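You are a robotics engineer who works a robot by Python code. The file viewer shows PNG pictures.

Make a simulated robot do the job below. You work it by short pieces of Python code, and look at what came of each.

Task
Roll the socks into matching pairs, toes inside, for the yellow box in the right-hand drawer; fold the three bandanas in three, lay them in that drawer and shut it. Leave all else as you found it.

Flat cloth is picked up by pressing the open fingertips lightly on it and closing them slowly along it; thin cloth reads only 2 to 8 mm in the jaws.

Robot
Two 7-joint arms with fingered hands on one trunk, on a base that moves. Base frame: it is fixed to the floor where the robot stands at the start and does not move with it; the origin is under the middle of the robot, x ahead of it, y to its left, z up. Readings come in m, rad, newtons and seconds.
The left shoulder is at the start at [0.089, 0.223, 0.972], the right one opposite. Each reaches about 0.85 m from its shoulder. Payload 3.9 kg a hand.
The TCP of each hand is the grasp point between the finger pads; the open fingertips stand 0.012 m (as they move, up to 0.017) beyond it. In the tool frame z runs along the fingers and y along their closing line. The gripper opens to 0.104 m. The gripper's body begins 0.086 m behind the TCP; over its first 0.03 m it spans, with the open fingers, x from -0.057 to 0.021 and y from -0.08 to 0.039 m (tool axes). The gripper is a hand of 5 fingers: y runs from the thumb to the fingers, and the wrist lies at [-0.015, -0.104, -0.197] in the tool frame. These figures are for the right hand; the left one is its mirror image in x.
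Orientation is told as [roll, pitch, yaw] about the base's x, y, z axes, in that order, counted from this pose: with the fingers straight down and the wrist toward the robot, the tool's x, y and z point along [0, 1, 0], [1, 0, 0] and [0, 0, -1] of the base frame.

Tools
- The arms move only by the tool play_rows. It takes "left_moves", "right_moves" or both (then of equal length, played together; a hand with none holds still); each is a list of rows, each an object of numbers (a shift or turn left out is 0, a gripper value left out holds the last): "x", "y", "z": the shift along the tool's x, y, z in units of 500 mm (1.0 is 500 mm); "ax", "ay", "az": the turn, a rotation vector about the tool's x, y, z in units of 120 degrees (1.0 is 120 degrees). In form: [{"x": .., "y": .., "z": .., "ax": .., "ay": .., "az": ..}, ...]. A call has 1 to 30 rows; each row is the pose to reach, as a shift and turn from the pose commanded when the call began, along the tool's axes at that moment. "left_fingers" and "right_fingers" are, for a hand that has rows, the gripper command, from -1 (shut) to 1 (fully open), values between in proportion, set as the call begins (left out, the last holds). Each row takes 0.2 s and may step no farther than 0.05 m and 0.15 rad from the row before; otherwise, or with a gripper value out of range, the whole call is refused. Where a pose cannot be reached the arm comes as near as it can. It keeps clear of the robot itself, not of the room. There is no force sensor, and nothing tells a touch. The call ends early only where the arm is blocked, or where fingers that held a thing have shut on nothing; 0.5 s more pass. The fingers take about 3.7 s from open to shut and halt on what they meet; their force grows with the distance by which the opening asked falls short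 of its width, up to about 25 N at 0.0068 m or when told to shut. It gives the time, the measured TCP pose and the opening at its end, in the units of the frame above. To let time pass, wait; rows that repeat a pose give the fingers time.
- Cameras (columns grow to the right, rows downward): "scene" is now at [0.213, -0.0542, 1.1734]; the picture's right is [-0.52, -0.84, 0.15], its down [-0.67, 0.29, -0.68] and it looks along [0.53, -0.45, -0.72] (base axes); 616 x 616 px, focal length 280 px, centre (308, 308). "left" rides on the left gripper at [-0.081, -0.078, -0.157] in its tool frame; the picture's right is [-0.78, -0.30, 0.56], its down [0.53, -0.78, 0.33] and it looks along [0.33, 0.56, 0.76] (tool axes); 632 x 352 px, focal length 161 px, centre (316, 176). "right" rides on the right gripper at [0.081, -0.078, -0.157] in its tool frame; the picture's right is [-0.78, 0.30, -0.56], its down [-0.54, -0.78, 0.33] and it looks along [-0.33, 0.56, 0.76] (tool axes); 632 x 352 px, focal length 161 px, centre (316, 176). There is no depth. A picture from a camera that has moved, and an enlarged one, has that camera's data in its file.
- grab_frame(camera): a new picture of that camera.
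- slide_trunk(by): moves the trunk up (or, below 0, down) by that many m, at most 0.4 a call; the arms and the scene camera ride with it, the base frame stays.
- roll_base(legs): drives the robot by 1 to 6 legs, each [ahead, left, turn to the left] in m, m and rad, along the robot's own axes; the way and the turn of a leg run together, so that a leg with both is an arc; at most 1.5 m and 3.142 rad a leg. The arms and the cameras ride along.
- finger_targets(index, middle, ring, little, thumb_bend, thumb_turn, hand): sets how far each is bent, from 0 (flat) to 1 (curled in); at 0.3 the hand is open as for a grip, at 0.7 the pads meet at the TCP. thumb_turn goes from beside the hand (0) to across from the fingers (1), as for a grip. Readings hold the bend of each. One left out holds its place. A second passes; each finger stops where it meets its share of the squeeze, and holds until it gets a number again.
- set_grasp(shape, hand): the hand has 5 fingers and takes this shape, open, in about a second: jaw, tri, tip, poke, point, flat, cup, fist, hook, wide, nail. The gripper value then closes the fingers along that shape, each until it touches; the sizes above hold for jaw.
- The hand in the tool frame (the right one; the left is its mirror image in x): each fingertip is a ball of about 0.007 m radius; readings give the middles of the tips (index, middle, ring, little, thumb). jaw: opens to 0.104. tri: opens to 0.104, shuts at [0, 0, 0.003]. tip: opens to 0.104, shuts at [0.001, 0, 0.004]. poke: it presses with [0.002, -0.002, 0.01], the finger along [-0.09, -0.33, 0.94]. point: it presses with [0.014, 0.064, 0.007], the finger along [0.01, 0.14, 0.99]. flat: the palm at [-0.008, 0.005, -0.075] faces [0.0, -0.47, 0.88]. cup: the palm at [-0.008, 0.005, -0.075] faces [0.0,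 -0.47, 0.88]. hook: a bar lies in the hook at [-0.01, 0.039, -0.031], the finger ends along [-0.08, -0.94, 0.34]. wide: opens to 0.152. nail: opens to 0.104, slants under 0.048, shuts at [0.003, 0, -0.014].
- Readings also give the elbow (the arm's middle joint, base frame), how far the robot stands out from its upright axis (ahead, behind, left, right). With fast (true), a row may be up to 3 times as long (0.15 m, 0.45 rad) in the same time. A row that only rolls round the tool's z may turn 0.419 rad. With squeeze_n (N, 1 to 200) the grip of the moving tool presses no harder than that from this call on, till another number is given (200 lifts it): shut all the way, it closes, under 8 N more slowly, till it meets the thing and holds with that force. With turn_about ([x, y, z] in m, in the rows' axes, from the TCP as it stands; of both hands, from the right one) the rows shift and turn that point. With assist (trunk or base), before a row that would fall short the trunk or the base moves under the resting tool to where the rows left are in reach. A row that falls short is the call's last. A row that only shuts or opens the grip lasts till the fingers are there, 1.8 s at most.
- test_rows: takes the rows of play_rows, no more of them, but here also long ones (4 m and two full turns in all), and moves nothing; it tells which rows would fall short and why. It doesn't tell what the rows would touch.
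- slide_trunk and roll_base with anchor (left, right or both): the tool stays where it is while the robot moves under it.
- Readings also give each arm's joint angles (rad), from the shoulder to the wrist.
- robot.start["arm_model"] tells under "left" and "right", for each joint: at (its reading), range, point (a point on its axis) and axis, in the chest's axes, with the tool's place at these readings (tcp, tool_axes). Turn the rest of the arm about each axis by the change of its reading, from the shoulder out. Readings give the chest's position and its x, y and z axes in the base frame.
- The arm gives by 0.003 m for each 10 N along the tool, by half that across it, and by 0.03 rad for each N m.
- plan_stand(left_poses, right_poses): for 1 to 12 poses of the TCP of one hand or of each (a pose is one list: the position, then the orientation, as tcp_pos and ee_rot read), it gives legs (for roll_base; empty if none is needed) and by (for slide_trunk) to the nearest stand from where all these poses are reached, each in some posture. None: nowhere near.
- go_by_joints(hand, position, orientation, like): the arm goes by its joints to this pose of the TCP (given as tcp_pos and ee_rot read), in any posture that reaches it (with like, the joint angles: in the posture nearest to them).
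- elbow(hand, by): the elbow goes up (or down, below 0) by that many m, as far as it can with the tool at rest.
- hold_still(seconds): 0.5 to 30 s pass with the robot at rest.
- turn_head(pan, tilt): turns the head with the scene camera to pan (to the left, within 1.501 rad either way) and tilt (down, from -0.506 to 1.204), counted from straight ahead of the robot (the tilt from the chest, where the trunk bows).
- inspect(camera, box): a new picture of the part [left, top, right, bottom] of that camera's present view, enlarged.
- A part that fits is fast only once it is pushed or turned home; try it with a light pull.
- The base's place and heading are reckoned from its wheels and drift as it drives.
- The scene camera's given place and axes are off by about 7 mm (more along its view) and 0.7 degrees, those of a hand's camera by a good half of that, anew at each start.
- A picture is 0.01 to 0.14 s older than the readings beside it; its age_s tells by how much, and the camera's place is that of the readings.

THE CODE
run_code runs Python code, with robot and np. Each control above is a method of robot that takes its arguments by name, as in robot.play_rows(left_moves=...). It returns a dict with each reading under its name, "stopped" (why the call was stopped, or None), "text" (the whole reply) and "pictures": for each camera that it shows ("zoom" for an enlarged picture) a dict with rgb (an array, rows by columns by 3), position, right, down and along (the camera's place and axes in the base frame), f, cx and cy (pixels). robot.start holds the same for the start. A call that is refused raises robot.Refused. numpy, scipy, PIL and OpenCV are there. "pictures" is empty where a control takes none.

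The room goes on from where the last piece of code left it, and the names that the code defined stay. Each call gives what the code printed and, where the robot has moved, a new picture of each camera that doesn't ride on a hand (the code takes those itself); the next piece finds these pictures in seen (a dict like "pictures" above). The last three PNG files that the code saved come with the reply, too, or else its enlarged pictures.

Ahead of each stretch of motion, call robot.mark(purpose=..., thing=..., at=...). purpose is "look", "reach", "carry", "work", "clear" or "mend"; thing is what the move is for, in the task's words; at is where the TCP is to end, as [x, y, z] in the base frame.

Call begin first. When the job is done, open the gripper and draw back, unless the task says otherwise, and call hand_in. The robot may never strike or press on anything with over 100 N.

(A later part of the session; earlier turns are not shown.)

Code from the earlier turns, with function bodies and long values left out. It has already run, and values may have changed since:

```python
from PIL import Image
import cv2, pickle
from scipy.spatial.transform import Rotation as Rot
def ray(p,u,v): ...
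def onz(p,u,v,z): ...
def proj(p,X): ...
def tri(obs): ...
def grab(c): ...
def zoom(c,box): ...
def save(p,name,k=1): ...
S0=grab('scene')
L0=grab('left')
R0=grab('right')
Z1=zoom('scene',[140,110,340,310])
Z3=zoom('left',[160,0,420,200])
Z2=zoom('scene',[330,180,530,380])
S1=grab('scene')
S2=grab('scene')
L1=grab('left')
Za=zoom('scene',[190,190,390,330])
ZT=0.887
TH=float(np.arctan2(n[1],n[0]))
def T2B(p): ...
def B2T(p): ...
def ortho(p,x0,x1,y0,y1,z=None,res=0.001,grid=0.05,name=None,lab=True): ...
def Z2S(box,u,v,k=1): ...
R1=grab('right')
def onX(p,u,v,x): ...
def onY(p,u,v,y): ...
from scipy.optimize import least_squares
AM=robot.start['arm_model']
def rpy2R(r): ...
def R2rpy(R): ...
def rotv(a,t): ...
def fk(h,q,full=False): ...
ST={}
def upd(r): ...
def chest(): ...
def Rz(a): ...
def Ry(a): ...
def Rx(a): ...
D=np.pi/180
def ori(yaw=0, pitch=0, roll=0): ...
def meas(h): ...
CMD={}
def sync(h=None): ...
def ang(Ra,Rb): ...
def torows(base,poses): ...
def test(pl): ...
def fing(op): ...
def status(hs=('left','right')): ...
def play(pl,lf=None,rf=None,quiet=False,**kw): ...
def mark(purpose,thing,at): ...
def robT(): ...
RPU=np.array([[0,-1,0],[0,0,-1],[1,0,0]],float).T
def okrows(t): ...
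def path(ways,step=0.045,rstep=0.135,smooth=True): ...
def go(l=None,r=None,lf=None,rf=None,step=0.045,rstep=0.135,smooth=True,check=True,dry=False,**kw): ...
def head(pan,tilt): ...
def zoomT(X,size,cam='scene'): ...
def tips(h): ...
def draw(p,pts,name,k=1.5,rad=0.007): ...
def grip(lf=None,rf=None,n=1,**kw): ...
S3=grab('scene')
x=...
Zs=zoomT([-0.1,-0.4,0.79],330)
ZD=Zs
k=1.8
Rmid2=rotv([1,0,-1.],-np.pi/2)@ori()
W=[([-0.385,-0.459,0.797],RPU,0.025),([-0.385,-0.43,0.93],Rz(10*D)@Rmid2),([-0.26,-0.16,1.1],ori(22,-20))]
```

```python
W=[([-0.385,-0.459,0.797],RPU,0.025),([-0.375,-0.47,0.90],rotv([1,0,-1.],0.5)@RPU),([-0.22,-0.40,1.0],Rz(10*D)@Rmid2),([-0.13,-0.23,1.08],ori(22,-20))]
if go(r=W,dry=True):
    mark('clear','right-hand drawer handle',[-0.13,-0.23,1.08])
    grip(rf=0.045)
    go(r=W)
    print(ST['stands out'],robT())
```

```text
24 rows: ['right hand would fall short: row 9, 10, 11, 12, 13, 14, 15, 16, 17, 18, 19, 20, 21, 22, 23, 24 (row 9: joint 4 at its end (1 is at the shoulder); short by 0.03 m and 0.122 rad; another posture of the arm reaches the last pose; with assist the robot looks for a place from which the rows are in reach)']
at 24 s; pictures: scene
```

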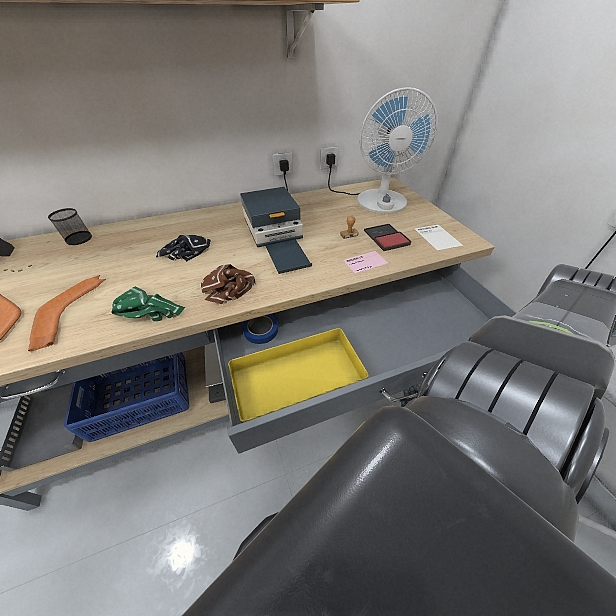

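```python
def chestT(rob=None):
    cp,cR=chest(); p=B2T(cp); R=Rz(-TH)@cR
    if rob is not None:
        r0=robT(); dR=Rz(rob[2]-r0[2]); p=np.array([rob[0],rob[1],0])+dR@(p-np.array([r0[0],r0[1],0])); R=dR@R
    return p,R
RNG={h:np.array(AM[h]['range']) for h in AM}
def ikstep(h,q,p,R,ch,it=30,k0=0.05):
    cp,cR=ch; pc=cR.T@(np.array(p)-cp); Rc=cR.T@R; q=np.array(q,float); lo,hi=RNG[h][:,0]+0.03,RNG[h][:,1]-0.03; mid=(lo+hi)/2; half=(hi-lo)/2
    for i in range(it):
        P,Rt,pts,axs=fk(h,q,True)
        e=np.r_[pc-P,0.3*Rot.from_matrix(Rc@Rt.T).as_rotvec()]
        J=np.vstack([np.cross(axs,P-pts).T,0.3*axs.T])
        u=(q-mid)/half; w=1/(1+3*u**8)
        Jw=J*w; Jp=w[:,None]*(Jw.T@np.linalg.inv(Jw@Jw.T+1e-4*np.eye(6)))
        dq=Jp@e
        if i<it-6: dq+=(np.eye(7)-Jp@J)@(-k0*u**7)
        q=np.clip(q+np.clip(dq,-0.3,0.3),lo,hi)
        if i>=it-6 and np.linalg.norm(e)<2e-4: break
    P,Rt=fk(h,q); return q,np.linalg.norm(pc-P),ang(Rt,Rc)
def ikpath(h,poses,q=None,rob=None,verbose=True,every=3):
    q=np.array(ST[h+'_joint angles']) if q is None else np.array(q); ch=chestT(rob); worst=0
    for i,(p,R) in enumerate(poses):
        q,ep,er=ikstep(h,q,p,R,ch,it=14); worst=max(worst,ep+0.3*er)
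        if verbose and (i%every==0 or i==len(poses)-1):
            pts=fk(h,q,True)[2]; print(i,np.round(p,3),q.round(2),'err %.3f %.3f'%(ep,er),'elbow',(ch[0]+ch[1]@pts[3]).round(2),'d %.2f'%np.linalg.norm(pts[5]-pts[1]))
    return q,worst
pl=path({'right':W}); ikpath('right',pl['right'],every=2); status()
```

```text
0 [-0.365 -0.459  0.797] [-0.34  1.36 -1.49  1.91 -1.1  -1.4  -0.42] err 0.000 0.000 elbow [-0.44 -0.55  1.16] d 0.40
2 [-0.384 -0.462  0.816] [-0.4   1.38 -1.5   1.99 -1.11 -1.47 -0.3 ] err 0.000 0.000 elbow [-0.44 -0.55  1.17] d 0.38
4 [-0.378 -0.469  0.885] [-0.43  1.59 -1.52  2.25 -1.09 -1.54 -0.06] err 0.000 0.000 elbow [-0.42 -0.55  1.23] d 0.31
6 [-0.358 -0.466  0.925] [-0.39  1.78 -1.52  2.42 -1.03 -1.49  0.2 ] err 0.000 0.000 elbow [-0.4  -0.54  1.29] d 0.26
8 [-0.31  -0.448  0.956] [-0.28  2.   -1.39  2.48 -0.85 -1.28  0.46] err 0.028 0.070 elbow [-0.39 -0.51  1.36] d 0.24
10 [-0.255 -0.423  0.981] [-0.13  2.18 -1.16  2.48 -0.52 -1.    0.65] err 0.050 0.109 elbow [-0.4  -0.49  1.41] d 0.24
12 [-0.217 -0.397  1.002] [ 0.01  2.24 -0.97  2.48 -0.2  -0.78  0.74] err 0.040 0.080 elbow [-0.42 -0.49  1.43] d 0.24
14 [-0.194 -0.372  1.021] [ 0.13  2.25 -0.88  2.48  0.04 -0.61  0.82] err 0.015 0.030 elbow [-0.45 -0.49  1.44] d 0.24
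16 [-0.172 -0.345  1.038] [ 0.2   2.23 -0.78  2.46  0.26 -0.5   0.89] err 0.000 0.000 elbow [-0.45 -0.5   1.43] d 0.25
18 [-0.153 -0.315  1.054] [ 0.24  2.17 -0.7   2.41  0.44 -0.46  0.98] err 0.000 0.000 elbow [-0.45 -0.51  1.42] d 0.26
20 [-0.139 -0.283  1.067] [ 0.29  2.08 -0.64  2.38  0.55 -0.49  1.1 ] err 0.000 0.000 elbow [-0.45 -0.52  1.39] d 0.27
22 [-0.131 -0.248  1.077] [ 0.37  1.95 -0.62  2.39  0.58 -0.58  1.26] err 0.000 0.000 elbow [-0.44 -0.54  1.35] d 0.27
23 [-0.13 -0.23  1.08] [ 0.42  1.87 -0.64  2.4   0.55 -0.65  1.37] err 0.000 0.000 elbow [-0.43 -0.55  1.33] d 0.27
left T [-0.2999  0.3015  1.0805] err [0.1 1.5 0.5] ang 0.006 open 0.1036 q [1.763, 1.084, -1.67, 2.155, -1.909, 1.093, -2.347]
right T [-0.3362 -0.4596  0.8009] err [ 3.8 -0.6  3.9] ang 0.016 open 0.0 q [-0.302, 1.395, -1.468, 1.93, -1.059, -1.346, -0.447]
t 23.5 stopped None
at 24 s; pictures: none, as the robot has not moved
```

```python
W=[([-0.385,-0.459,0.797],RPU,0.025),([-0.37,-0.48,0.91],RPU),([-0.13,-0.40,0.99],Rz(10*D)@Rmid2),([-0.07,-0.18,1.07],ori(22,-20))]
pl=path({'right':W}); print(ikpath('right',pl['right'],every=4)[1])
if go(r=W,dry=True):
    mark('clear','right-hand drawer handle',[-0.07,-0.18,1.07])
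    grip(rf=0.045)
    go(r=W)
    print(ST['stands out'],robT())
```

```text
0 [-0.364 -0.459  0.797] [-0.34  1.36 -1.49  1.91 -1.1  -1.4  -0.42] err 0.000 0.000 elbow [-0.44 -0.55  1.16] d 0.40
4 [-0.365 -0.48   0.917] [-0.43  1.71 -1.58  2.24 -1.18 -1.53 -0.28] err 0.000 0.000 elbow [-0.4  -0.54  1.27] d 0.31
8 [-0.281 -0.463  0.954] [-0.25  2.   -1.39  2.44 -0.89 -1.21  0.18] err 0.000 0.000 elbow [-0.39 -0.52  1.36] d 0.26
12 [-0.173 -0.427  0.975] [-0.08  2.08 -0.94  2.38 -0.25 -0.79  0.36] err 0.000 0.000 elbow [-0.4  -0.51  1.39] d 0.27
16 [-0.118 -0.384  1.   ] [-0.04  2.07 -0.64  2.27  0.28 -0.6   0.46] err 0.000 0.000 elbow [-0.4  -0.51  1.39] d 0.30
20 [-0.09  -0.317  1.028] [-0.01  1.99 -0.42  2.2   0.63 -0.53  0.63] err 0.000 0.000 elbow [-0.4  -0.52  1.37] d 0.32
24 [-0.072 -0.23   1.056] [-0.3   1.73  0.12  2.19  0.73 -0.72  0.89] err 0.000 0.000 elbow [-0.38 -0.53  1.29] d 0.33
26 [-0.07 -0.18  1.07] [-0.58  1.84  0.37  2.21  0.56 -0.73  1.4 ] err 0.000 0.000 elbow [-0.35 -0.51  1.31] d 0.32
4.635368408866079e-06
27 rows: ['every row is in reach']
right T [-0.341  -0.4596  0.7996] err [-1.  -0.6  2.6] ang 0.005 open 0.0436 q [-0.229, 1.395, -1.562, 1.929, -1.061, -1.36, -0.426]
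t 26.1 stopped None
right T [-0.0704 -0.1799  1.0704] err [-0.4  0.1  0.4] ang 0.005 open 0.0436 q [-0.579, 1.836, 0.379, 2.218, 0.579, -0.737, 1.384]
t 32.7 stopped None
[0.52, 0.33, 0.57, 0.61] [-0.632  -0.0418  0.3892]
at 33 s; pictures: scene
```

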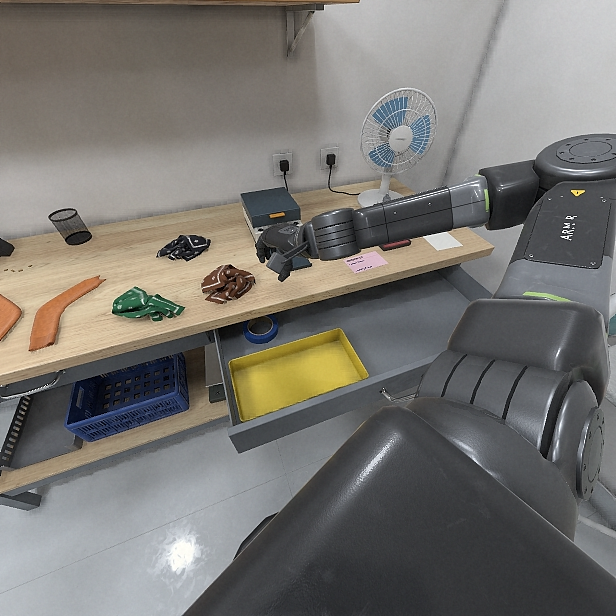

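```python
def legto(a,b):
    th=b[2]-a[2]; d=Rz(-a[2])[:2,:2]@(np.array(b[:2])-np.array(a[:2]))
    if abs(th)<1e-6: return [float(d[0]),float(d[1]),0.0]
    V=np.array([[np.sin(th),-(1-np.cos(th))],[1-np.cos(th),np.sin(th)]])/th
    v=np.linalg.solve(V,d); return [float(v[0]),float(v[1]),float(th)]
def drive(pts,**kw):
    a=robT(); legs=[]
    for b in pts: legs.append(legto(a,b)); a=np.array(b)
    r=upd(robot.roll_base(legs=legs,**kw)); sync(); print('legs',np.round(legs,3).tolist(),'now',robT(),'stopped',r['stopped'],'out',ST['stands out']); return r
mark('reach','orange sock',[0.12,0.39,1.07])
drive([[-0.62,0.33,0.15],[-0.33,0.70,0.0]])
head(-0.1,0.85)
status()
S4=grab('scene'); save(S4,'a',2)
```

```text
legs [[0.111, 0.356, -0.239], [0.317, 0.348, -0.15]] now [-0.3197  0.7194 -0.0038] stopped None out [0.52, 0.33, 0.57, 0.61]
left T [0.1171 0.9094 1.0807] err [-0.4 -0.5  0.4] ang 0.002 open 0.1036 q [1.761, 1.082, -1.672, 2.154, -1.911, 1.091, -2.349]
right T [0.1451 0.3766 1.0705] err [-0.5 -0.4  0.2] ang 0.002 open 0.0436 q [-0.579, 1.836, 0.379, 2.218, 0.578, -0.737, 1.384]
t 39.5 stopped None
at 39 s; pictures: scene, a.png
```

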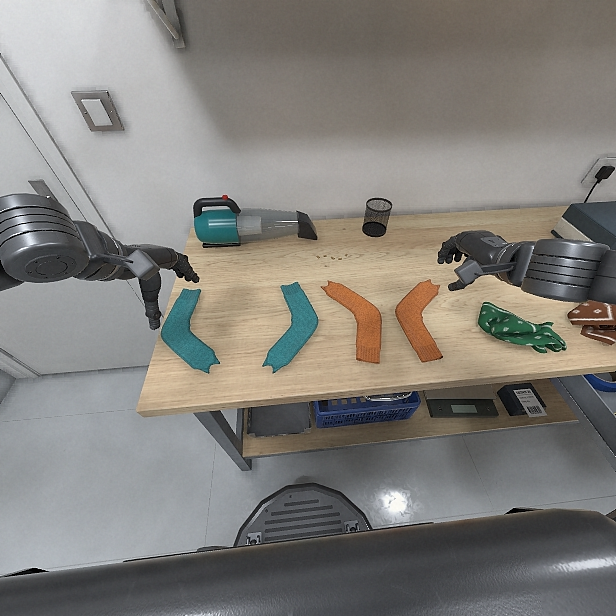

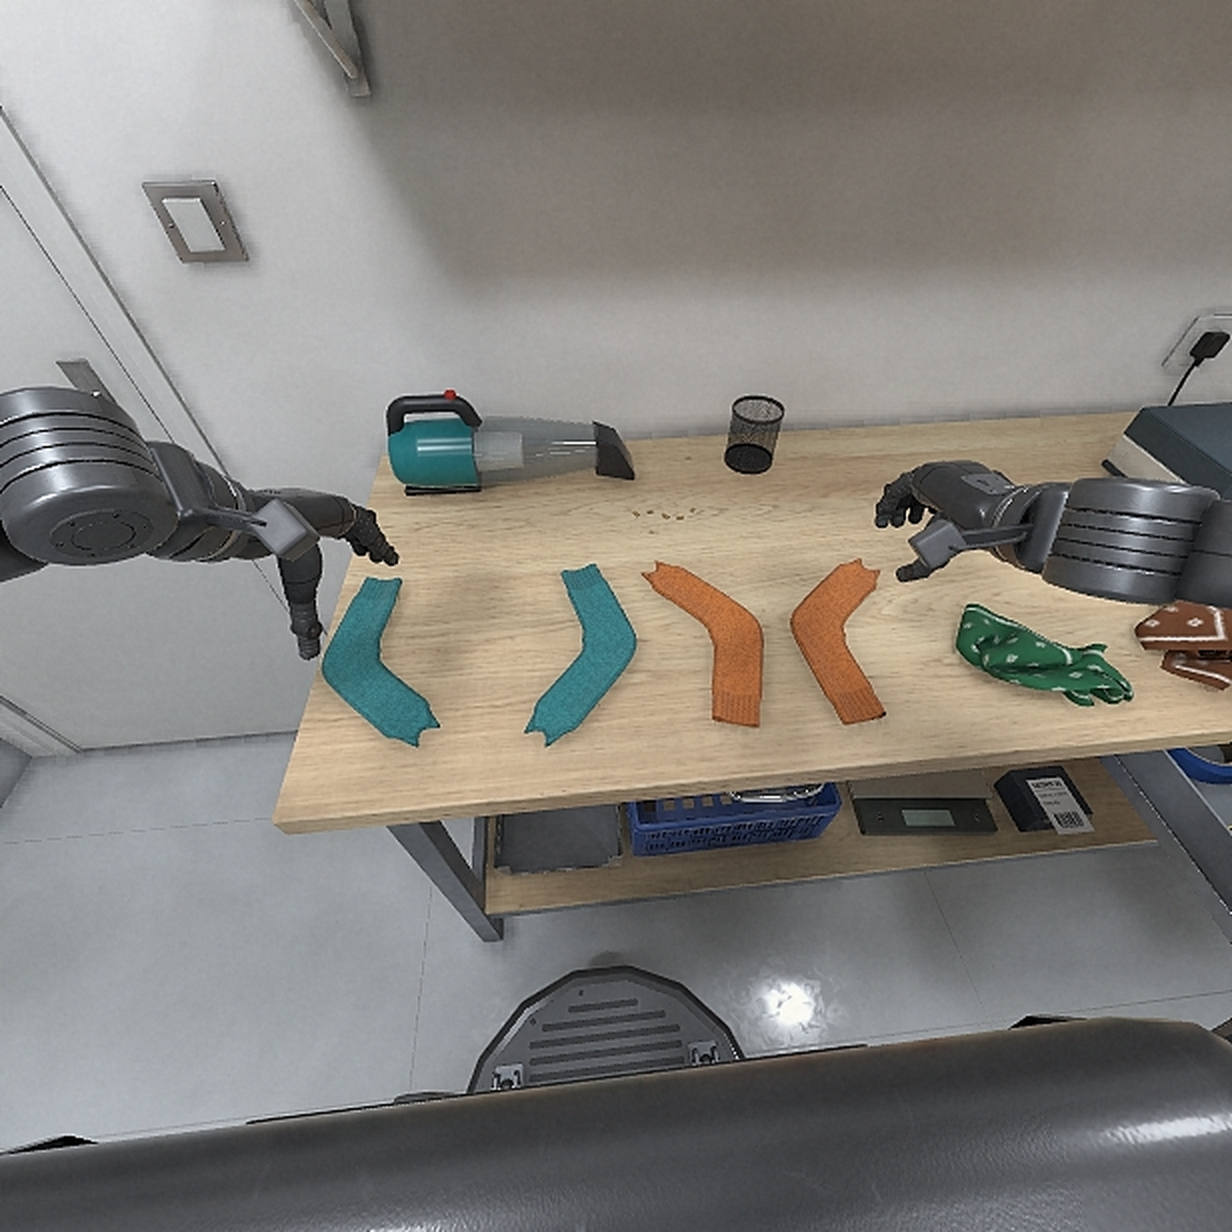

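```python
def zoomR(cam,x0,x1,y0,y1,z=None,z1=None):
    z=ZT if z is None else z
    p=grab(cam); H,W=p['rgb'].shape[:2]
    C=[[x,y,zz] for x in(x0,x1) for y in(y0,y1) for zz in ([z] if z1 is None else [z,z1])]
    uv=proj(p,T2B(np.array(C,float))); a=np.clip(uv.min(0),0,[W,H]); b=np.clip(uv.max(0),0,[W,H])
    return zoom(cam,[a[0],a[1],max(b[0],a[0]+20),max(b[1],a[1]+20)])
Zs=zoomR('scene',-0.02,0.4,0.22,0.68); ortho(Zs,-0.02,0.4,0.22,0.68,res=0.0005,name='a')
Rr=grab('right'); save(Rr,'b',2)
Ll=grab('left'); save(Ll,'c',2)
```

```text
at 39 s; pictures: a.png, b.png, c.png
```

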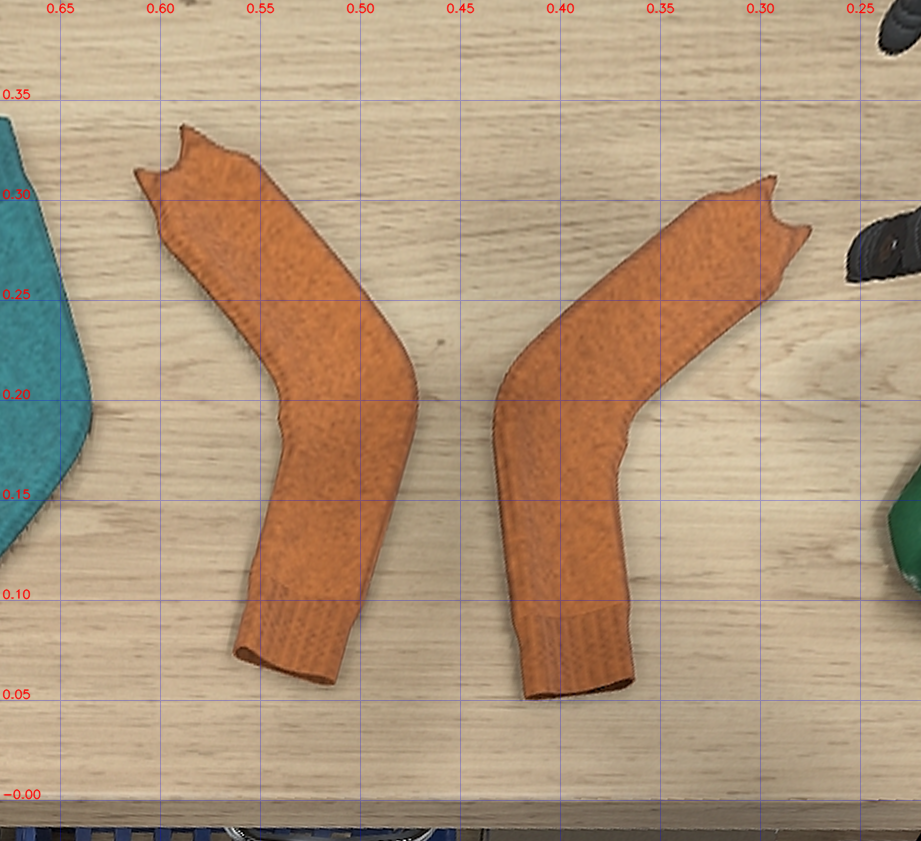

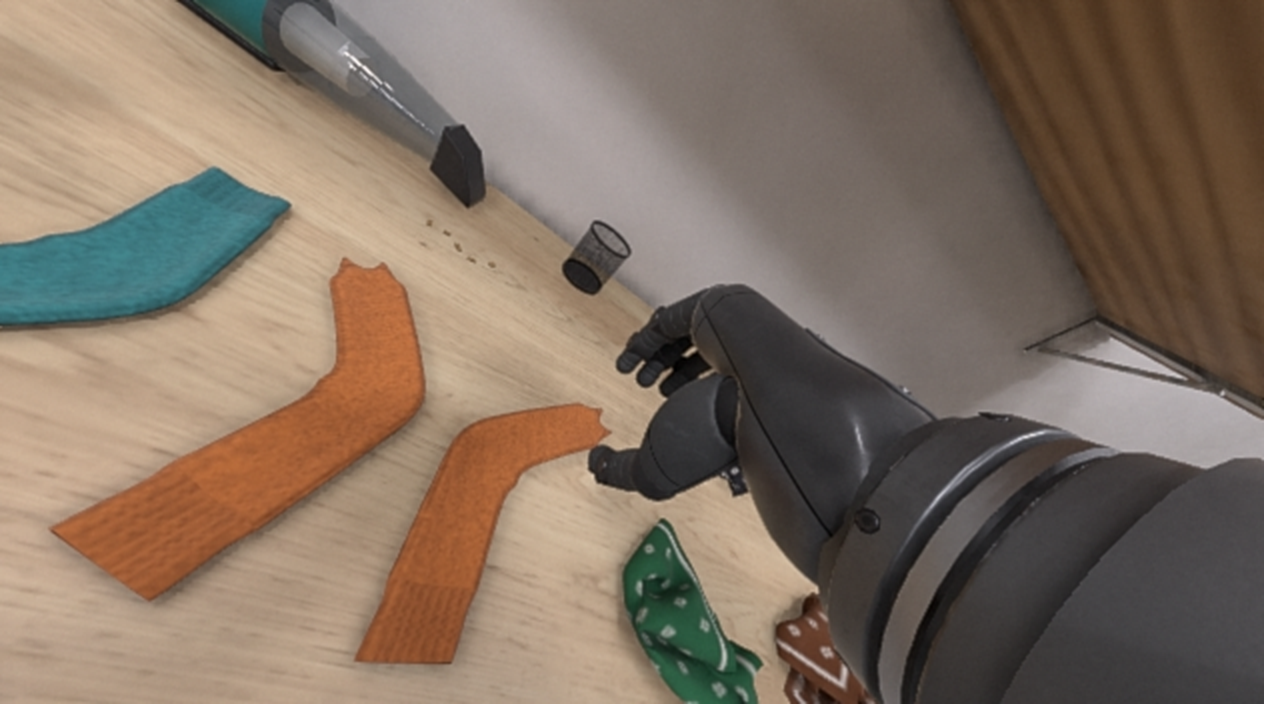

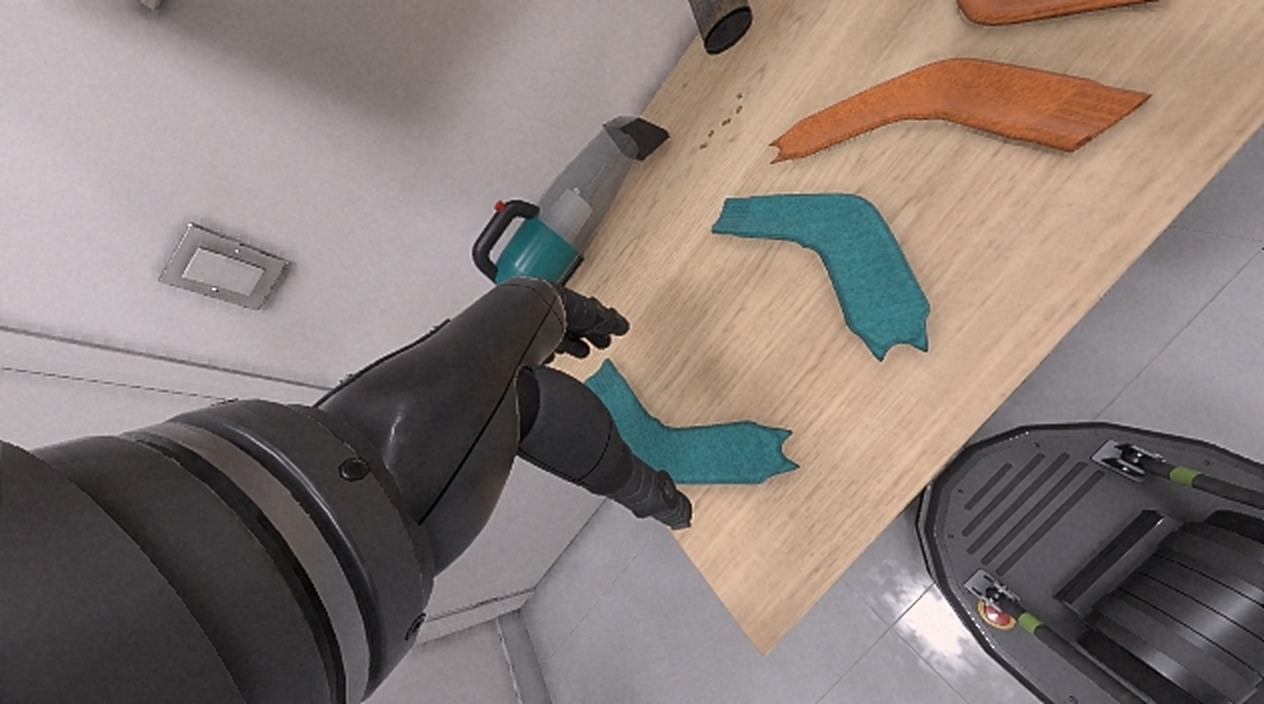

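```python
def ipt(X,Y,z=None): return proj(Zs,T2B(np.array([X,Y,ZT if z is None else z])))
def o2T(u,v,x1,y1,res): return np.array([x1-v*res,y1-u*res])
Zl=zoom('left',[340,0,600,200]); Zr=zoom('right',[0,70,330,340])
a=ortho(Zs,0,0.4,0.3,0.68,res=0.0007); b=ortho(Zl,0,0.4,0.3,0.68,res=0.0007); c=ortho(Zr,0,0.4,0.3,0.68,res=0.0007)
Image.fromarray(np.hstack([a,b,c])).save('a.png')
def st(u,v): return tuple(ipt(*o2T(u,v,0.4,0.68,0.0005)))
for nm,s_,r_,l_ in [('O1 toe a',(134,169),(346,257),(774,164)),('O1 toe b',(184,124),(385,262),(769,145)),('O1 cuff R',(335,682),(151,601),(1152,95)),('O1 cuff L',(233,655),(51,529),(1072,152))]:
    X,e=tri([(Zs,*st(*s_)),(Rr,r_[0]/2,r_[1]/2),(Ll,l_[0]/2,l_[1]/2)]); print(nm,B2T(X),np.round(e,4))
    X,e=tri([(Rr,r_[0]/2,r_[1]/2),(Ll,l_[0]/2,l_[1]/2)]); print('   hands only',B2T(X),np.round(e,4))
```

```text
O1 toe a [0.2906 0.6144 0.9124] [0.0028 0.0017 0.0022]
   hands only [0.2904 0.6127 0.9129] [0.0011 0.0011]
O1 toe b [0.3124 0.5918 0.9138] [0.0022 0.0022 0.0038]
   hands only [0.3127 0.5909 0.9146] [0.0028 0.0028]
O1 cuff R [0.0447 0.5188 0.9152] [0.0034 0.0022 0.0027]
   hands only [0.0448 0.5168 0.9163] [0.0015 0.0015]
O1 cuff L [0.059  0.5673 0.9138] [0.0032 0.0013 0.0028]
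   hands only [0.0594 0.5654 0.9152] [0.0011 0.0011]
at 39 s; pictures: a.png
```

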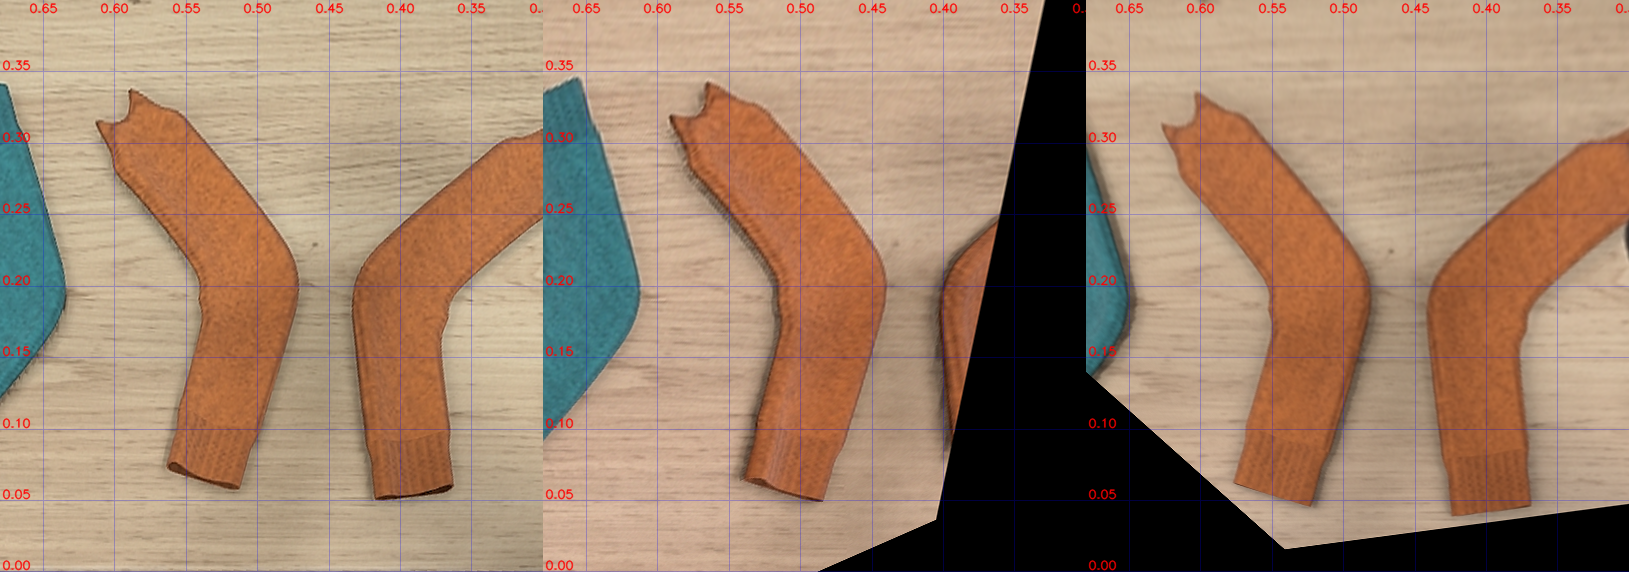

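```python
_raw_grab=lambda c: robot.grab_frame(camera=c)['pictures'][c]
CAL={c:np.zeros(6) for c in ('scene','left','right')}
def calib(p,c,x=None):
    x=CAL[c] if x is None else x
    raw=p.get('raw') or {k:np.array(p[k]) for k in('position','right','down','along')}
    M=np.stack([raw['right'],raw['down'],raw['along']],1); M2=M@Rot.from_rotvec(x[3:]).as_matrix()
    q=dict(p); q['raw']=raw; q['cam']=c; q['position']=raw['position']+M@x[:3]; q['right'],q['down'],q['along']=M2[:,0],M2[:,1],M2[:,2]; return q
def grab(c): return calib(_raw_grab(c),c)
def zoom(c,box): return calib(robot.inspect(camera=c,box=[int(b) for b in box])['pictures']['zoom'],c)
def tiles(cam,x0,x1,y0,y1,size,z=None):
    z=ZT if z is None else z
    p=grab(cam); H,W=p['rgb'].shape[:2]; w=size; h=int(size*H/W); out=[]
    X,Y=np.meshgrid(np.arange(x0,x1,0.01),np.arange(y0,y1,0.01)); Wd=T2B(np.stack([X,Y,np.full_like(X,z)],-1)).reshape(-1,3)
    Wd=Wd[(Wd-p['position'])@p['along']>0.05]; uv=proj(p,Wd); uv=uv[(uv[:,0]>0)&(uv[:,0]<W)&(uv[:,1]>0)&(uv[:,1]<H)]
    if len(uv)==0: return out
    a=uv.min(0); b=uv.max(0)
    for u in np.arange(a[0],b[0],w-4):
        for v in np.arange(a[1],b[1],h-4):
            u0=min(u,W-w); v0=min(v,H-h)
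            if ((uv[:,0]>u0)&(uv[:,0]<u0+w)&(uv[:,1]>v0)&(uv[:,1]<v0+h)).any(): out.append(zoom(cam,[u0,v0,u0+w,v0+h]))
    return out
def mosaic(ts,x0,x1,y0,y1,z=None,res=0.001):
    acc=None
    for p in ts:
        im=ortho(p,x0,x1,y0,y1,z=z,res=res,grid=0)
        q=dict(p); m=np.zeros_like(p['rgb']); m[2:-2,2:-2]=255; q['rgb']=m; mk=ortho(q,x0,x1,y0,y1,z=z,res=res,grid=0)[...,0]>250
        if acc is None: acc=np.zeros_like(im)
        acc[mk]=im[mk]
    return acc
VIEWS={}
VIEWS['s4']=tiles('scene',0,0.6,0.0,1.03,110,0.905); VIEWS['l4']=tiles('left',0,0.6,0.0,1.03,200,0.905); VIEWS['r4']=tiles('right',0,0.6,0.0,1.03,200,0.905)
print({k:len(v) for k,v in VIEWS.items()})
ims=[mosaic(VIEWS[k],-0.05,0.6,0.0,1.05,0.907) for k in ('s4','l4','r4')]
for k,im in zip('abc',ims): save(im,k)
```

```text
{'s4': 10, 'l4': 8, 'r4': 10}
at 39 s; pictures: a.png, b.png, c.png
```

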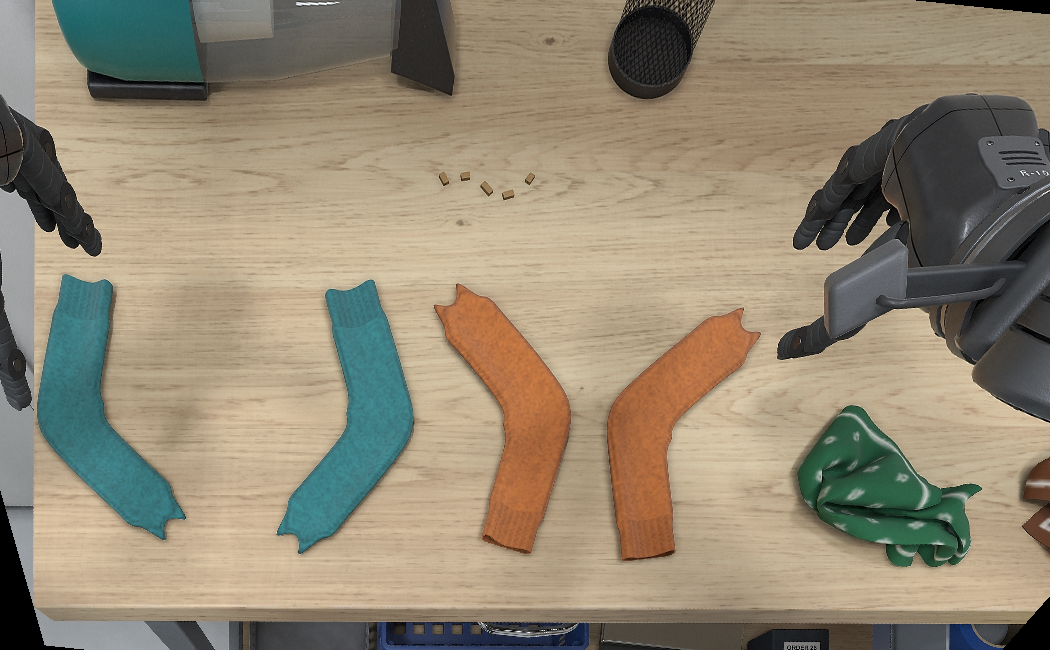

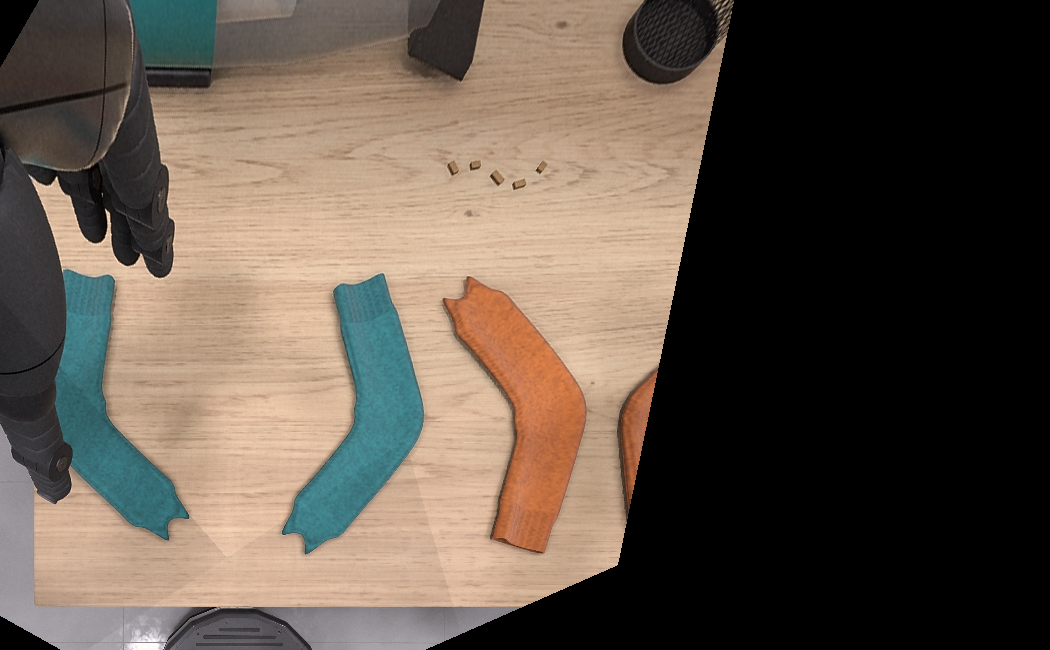

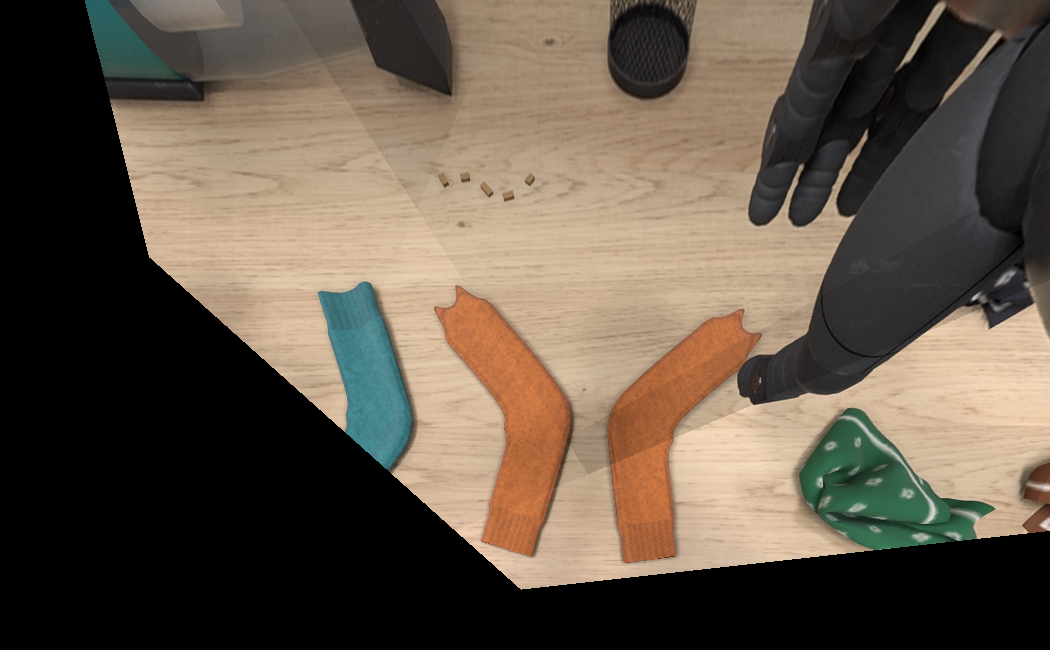

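```python
def woodmask(im):
    hsv=cv2.cvtColor(im,cv2.COLOR_RGB2HSV); m=(hsv[...,0]>=7)&(hsv[...,0]<=24)&(hsv[...,1]>35)&(hsv[...,1]<125)&(hsv[...,2]>105)
    m=cv2.morphologyEx(m.astype(np.uint8),cv2.MORPH_CLOSE,np.ones((3,3),np.uint8)); return cv2.erode(m,np.ones((9,9),np.uint8))>0
def hp(im,s=1.2):
    g=cv2.cvtColor(im,cv2.COLOR_RGB2GRAY).astype(np.float32); m=woodmask(im).astype(np.float32)
    lo=cv2.GaussianBlur(g*m,(0,0),7)/(cv2.GaussianBlur(m,(0,0),7)+1e-3); d=(g-lo)*m
    d=cv2.GaussianBlur(d,(0,0),s); 
    return d-0.7*cv2.blur(d,(41,1)),m>0
def match(va,vb,reg,z,W=50,S=28,thr=0.55):
    x0,x1,y0,y1=reg; A,ma=hp(mosaic(va,*reg,z=z)); B,mb=hp(mosaic(vb,*reg,z=z)); out=[]
    for r in range(S,A.shape[0]-W-S,30):
        for c in range(S,A.shape[1]-W-S,30):
            if ma[r:r+W,c:c+W].mean()<0.9 or mb[r:r+W,c:c+W].mean()<0.7: continue
            res=cv2.matchTemplate(B[r-S:r+W+S,c-S:c+W+S],A[r:r+W,c:c+W],cv2.TM_CCOEFF_NORMED)
            _,mx,_,(j,i)=cv2.minMaxLoc(res)
            if mx<thr or not(0<i<2*S and 0<j<2*S): continue
            di=(res[i-1,j]-res[i+1,j])/(2*(res[i-1,j]-2*mx+res[i+1,j])); dj=(res[i,j-1]-res[i,j+1])/(2*(res[i,j-1]-2*mx+res[i,j+1]))
            Pa=np.array([x1-(r+W/2)*1e-3,y1-(c+W/2)*1e-3,z]); Pb=Pa-np.array([(i+di-S)*1e-3,(j+dj-S)*1e-3,0])
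            def camdir(p,P): return np.stack([p['right'],p['down'],p['along']])@(T2B(P)-p['position'])
            out.append((camdir(va[0],Pa),camdir(vb[0],Pb),mx))
    return out
VIEWS.update({'s0':[calib(p,'scene') for p in (S0,Z1,Z2)],'s1':[calib(S1,'scene')],'s2':[calib(p,'scene') for p in (S2,Za)],'s3':[calib(p,'scene') for p in (S3,ZD)],'l0':[calib(p,'left') for p in (L0,Z3)],'l1':[calib(L1,'left')],'r0':[calib(R0,'right')],'r1':[calib(R1,'right')]})
STAND={k:(1 if k.endswith('4') else 0) for k in VIEWS}
PAIRS={}
import itertools
reg=(-0.03,0.62,-0.9,1.05)
for a,b in itertools.combinations(VIEWS,2):
    m=match(VIEWS[a],VIEWS[b],reg,0.9)
    if len(m)>=5: PAIRS[(a,b)]=m
print({k:len(v) for k,v in PAIRS.items()})
def BA(zprior=None,nst=1):
    cams=['scene','left','right']
    def resid(x,full=False):
        z=x[18]; out=[]; per={}
        for (a,b),m in PAIRS.items():
            Ps=[]
            for k,v in enumerate((a,b)):
                p=VIEWS[v][0]; c=p['cam']; q=calib(p,c,x[6*cams.index(c):6*cams.index(c)+6]); M=np.stack([q['right'],q['down'],q['along']],1)
                d=np.array([mm[k] for mm in m])@M.T; P=q['position']+d*((z-q['position'][2])/d[:,2])[:,None]; P=P[:,:2]
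                s=STAND[v]
                if s!=1:
                    i=19+3*(0 if s==0 else s-1); P=P@Rz(x[i+2])[:2,:2].T+x[i:i+2]
                Ps.append(P)
            e=(Ps[0]-Ps[1]); per[(a,b)]=e; out.append((e/0.001*min(1,np.sqrt(25/len(m)))).ravel())
        pr=np.concatenate([x[0:6]/np.r_[0.005,0.005,0.008,[0.008]*3],x[6:12]/np.r_[0.003,0.003,0.004,[0.005]*3],x[12:18]/np.r_[0.003,0.003,0.004,[0.005]*3],x[19:]/0.02])
        if zprior: pr=np.r_[pr,(z-zprior[0])/zprior[1]]
        if full: return per
        e=np.concatenate(out); e=np.sign(e)*np.sqrt(2*np.log1p(e**2/2))
        return np.r_[e,pr]
    x0=np.r_[np.concatenate([CAL[c] for c in cams]),0.9,np.zeros(3*nst)]
    s=least_squares(resid,x0,x_scale=0.005); x=s.x; sd=np.sqrt(np.diag(np.linalg.inv(s.jac.T@s.jac)))
    print('z %.4f +- %.4f'%(x[18],sd[18]),'odo',x[19:])
    for i,c in enumerate(cams): print(c,x[6*i:6*i+6],'sd',sd[6*i:6*i+6])
    print({a+b:(len(e),round(float(np.median(np.linalg.norm(e,axis=1)))*1000,1)) for (a,b),e in resid(x,True).items()})
    return x
x=BA()
```

```text
{('s4', 'l4'): 184, ('s4', 'r4'): 184, ('s4', 's0'): 47, ('s4', 's1'): 57, ('s4', 's2'): 252, ('s4', 's3'): 62, ('s4', 'l0'): 109, ('s4', 'l1'): 57, ('s4', 'r1'): 18, ('l4', 'r4'): 134, ('l4', 's1'): 22, ('l4', 's2'): 177, ('l4', 's3'): 12, ('l4', 'l0'): 47, ('l4', 'l1'): 13, ('r4', 's0'): 12, ('r4', 's1'): 35, ('r4', 's2'): 168, ('r4', 's3'): 28, ('r4', 'l0'): 92, ('r4', 'l1'): 39, ('r4', 'r1'): 12, ('s0', 's1'): 32, ('s0', 's2'): 44, ('s0', 's3'): 129, ('s0', 'l0'): 28, ('s0', 'l1'): 45, ('s0', 'r0'): 20, ('s0', 'r1'): 30, ('s1', 's2'): 92, ('s1', 's3'): 112, ('s1', 'l0'): 86, ('s1', 'l1'): 90, ('s1', 'r0'): 27, ('s1', 'r1'): 60, ('s2', 's3'): 100, ('s2', 'l0'): 109, ('s2', 'l1'): 75, ('s2', 'r0'): 20, ('s2', 'r1'): 50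, ('s3', 'l0'): 80, ('s3', 'l1'): 107, ('s3', 'r0'): 21, ('s3', 'r1'): 55, ('l0', 'l1'): 91, ('l0', 'r0'): 5, ('l0', 'r1'): 43, ('l1', 'r0'): 25, ('l1', 'r1'): 90, ('r0', 'r1'): 28}
z 0.9008 +- 0.0002 odo [ 0.0098  0.0142 -0.0032]
scene [ 0.0052 -0.0004 -0.0113 -0.0018 -0.0023 -0.0002] sd [0.0001 0.0002 0.0001 0.0001 0.0001 0.0001]
left [-0.0007  0.0038  0.0011 -0.0047  0.0017  0.0032] sd [0.0002 0.0002 0.0002 0.0002 0.0002 0.0002]
right [ 0.0049  0.0016  0.0006 -0.0042  0.0035  0.0005] sd [0.0002 0.0002 0.0002 0.0002 0.0002 0.0001]
{'s4l4': (184, 1.1), 's4r4': (184, 0.5), 's4s0': (47, 0.3), 's4s1': (57, 0.8), 's4s2': (252, 0.5), 's4s3': (62, 0.6), 's4l0': (109, 0.7), 's4l1': (57, 0.7), 's4r1': (18, 0.6), 'l4r4': (134, 1.2), 'l4s1': (22, 1.4), 'l4s2': (177, 0.8), 'l4s3': (12, 1.7), 'l4l0': (47, 1.1), 'l4l1': (13, 2.2), 'r4s0': (12, 0.3), 'r4s1': (35, 0.6), 'r4s2': (168, 0.5), 'r4s3': (28, 0.4), 'r4l0': (92, 0.7), 'r4l1': (39, 0.8), 'r4r1': (12, 0.8), 's0s1': (32, 0.6), 's0s2': (44, 0.4), 's0s3': (129, 0.6), 's0l0': (28, 0.9), 's0l1': (45, 0.6), 's0r0': (20, 0.5), 's0r1': (30, 0.5), 's1s2': (92, 0.6), 's1s3': (112, 0.7), 's1l0': (86, 0.9), 's1l1': (90, 0.9), 's1r0': (27, 0.6), 's1r1': (60, 0.8), 's2s3': (100, 0.7), 's2l0': (109, 0.9), 's2l1': (75, 0.6), 's2r0': (20, 0.6), 's2r1': (50, 0.6), 's3l0': (80, 0.8), 's3l1': (107, 0.6), 's3r0': (21, 0.5), 's3r1': (55, 0.7), 'l0l1': (91, 0.9), 'l0r0': (5, 0.6), 'l0r1': (43, 0.8), 'l1r0': (25, 0.4), 'l1r1': (90, 0.8), 'r0r1': (28, 0.7)}
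at 39 s; pictures: none, as the robot has not moved
```

```python
for i,c in enumerate(['scene','left','right']): CAL[c]=x[6*i:6*i+6].copy()
XBA=x.copy(); ZT=0.9005
def topmap(x0,x1,y0,y1,name='a',z=None,res=0.0005,cam='scene',grid=0.05):
    p=zoomR(cam,x0,x1,y0,y1,z); ortho(p,x0,x1,y0,y1,z=z,res=res,name=name,grid=grid); return p
Zs=topmap(-0.03,0.37,0.25,0.67,z=ZT+0.006)
Zr=zoom('right',[10,240,130,310]); save(Zr,'b',2)
Zc=zoomT([0.05,0.47,0.905],110); save(Zc,'c',2)
for nm,s_,r_,l_ in [('O1 toe a',(134,169),(346,257),(774,164)),('O1 toe b',(184,124),(385,262),(769,145)),('O1 cuff R',(335,682),(151,601),(1152,95)),('O1 cuff L',(233,655),(51,529),(1072,152))]:
    X,e=tri([(calib(Rr,'right'),r_[0]/2,r_[1]/2),(calib(Ll,'left'),l_[0]/2,l_[1]/2)]); print(nm,B2T(X),np.round(e,4))
```

```text
O1 toe a [0.297 0.611 0.903] [0.002 0.002]
O1 toe b [0.3201 0.5884 0.9045] [0.0003 0.0003]
O1 cuff R [0.0444 0.5137 0.9059] [0.0002 0.0002]
O1 cuff L [0.0594 0.564  0.9057] [0.0005 0.0005]
at 39 s; pictures: a.png, b.png, c.png
```

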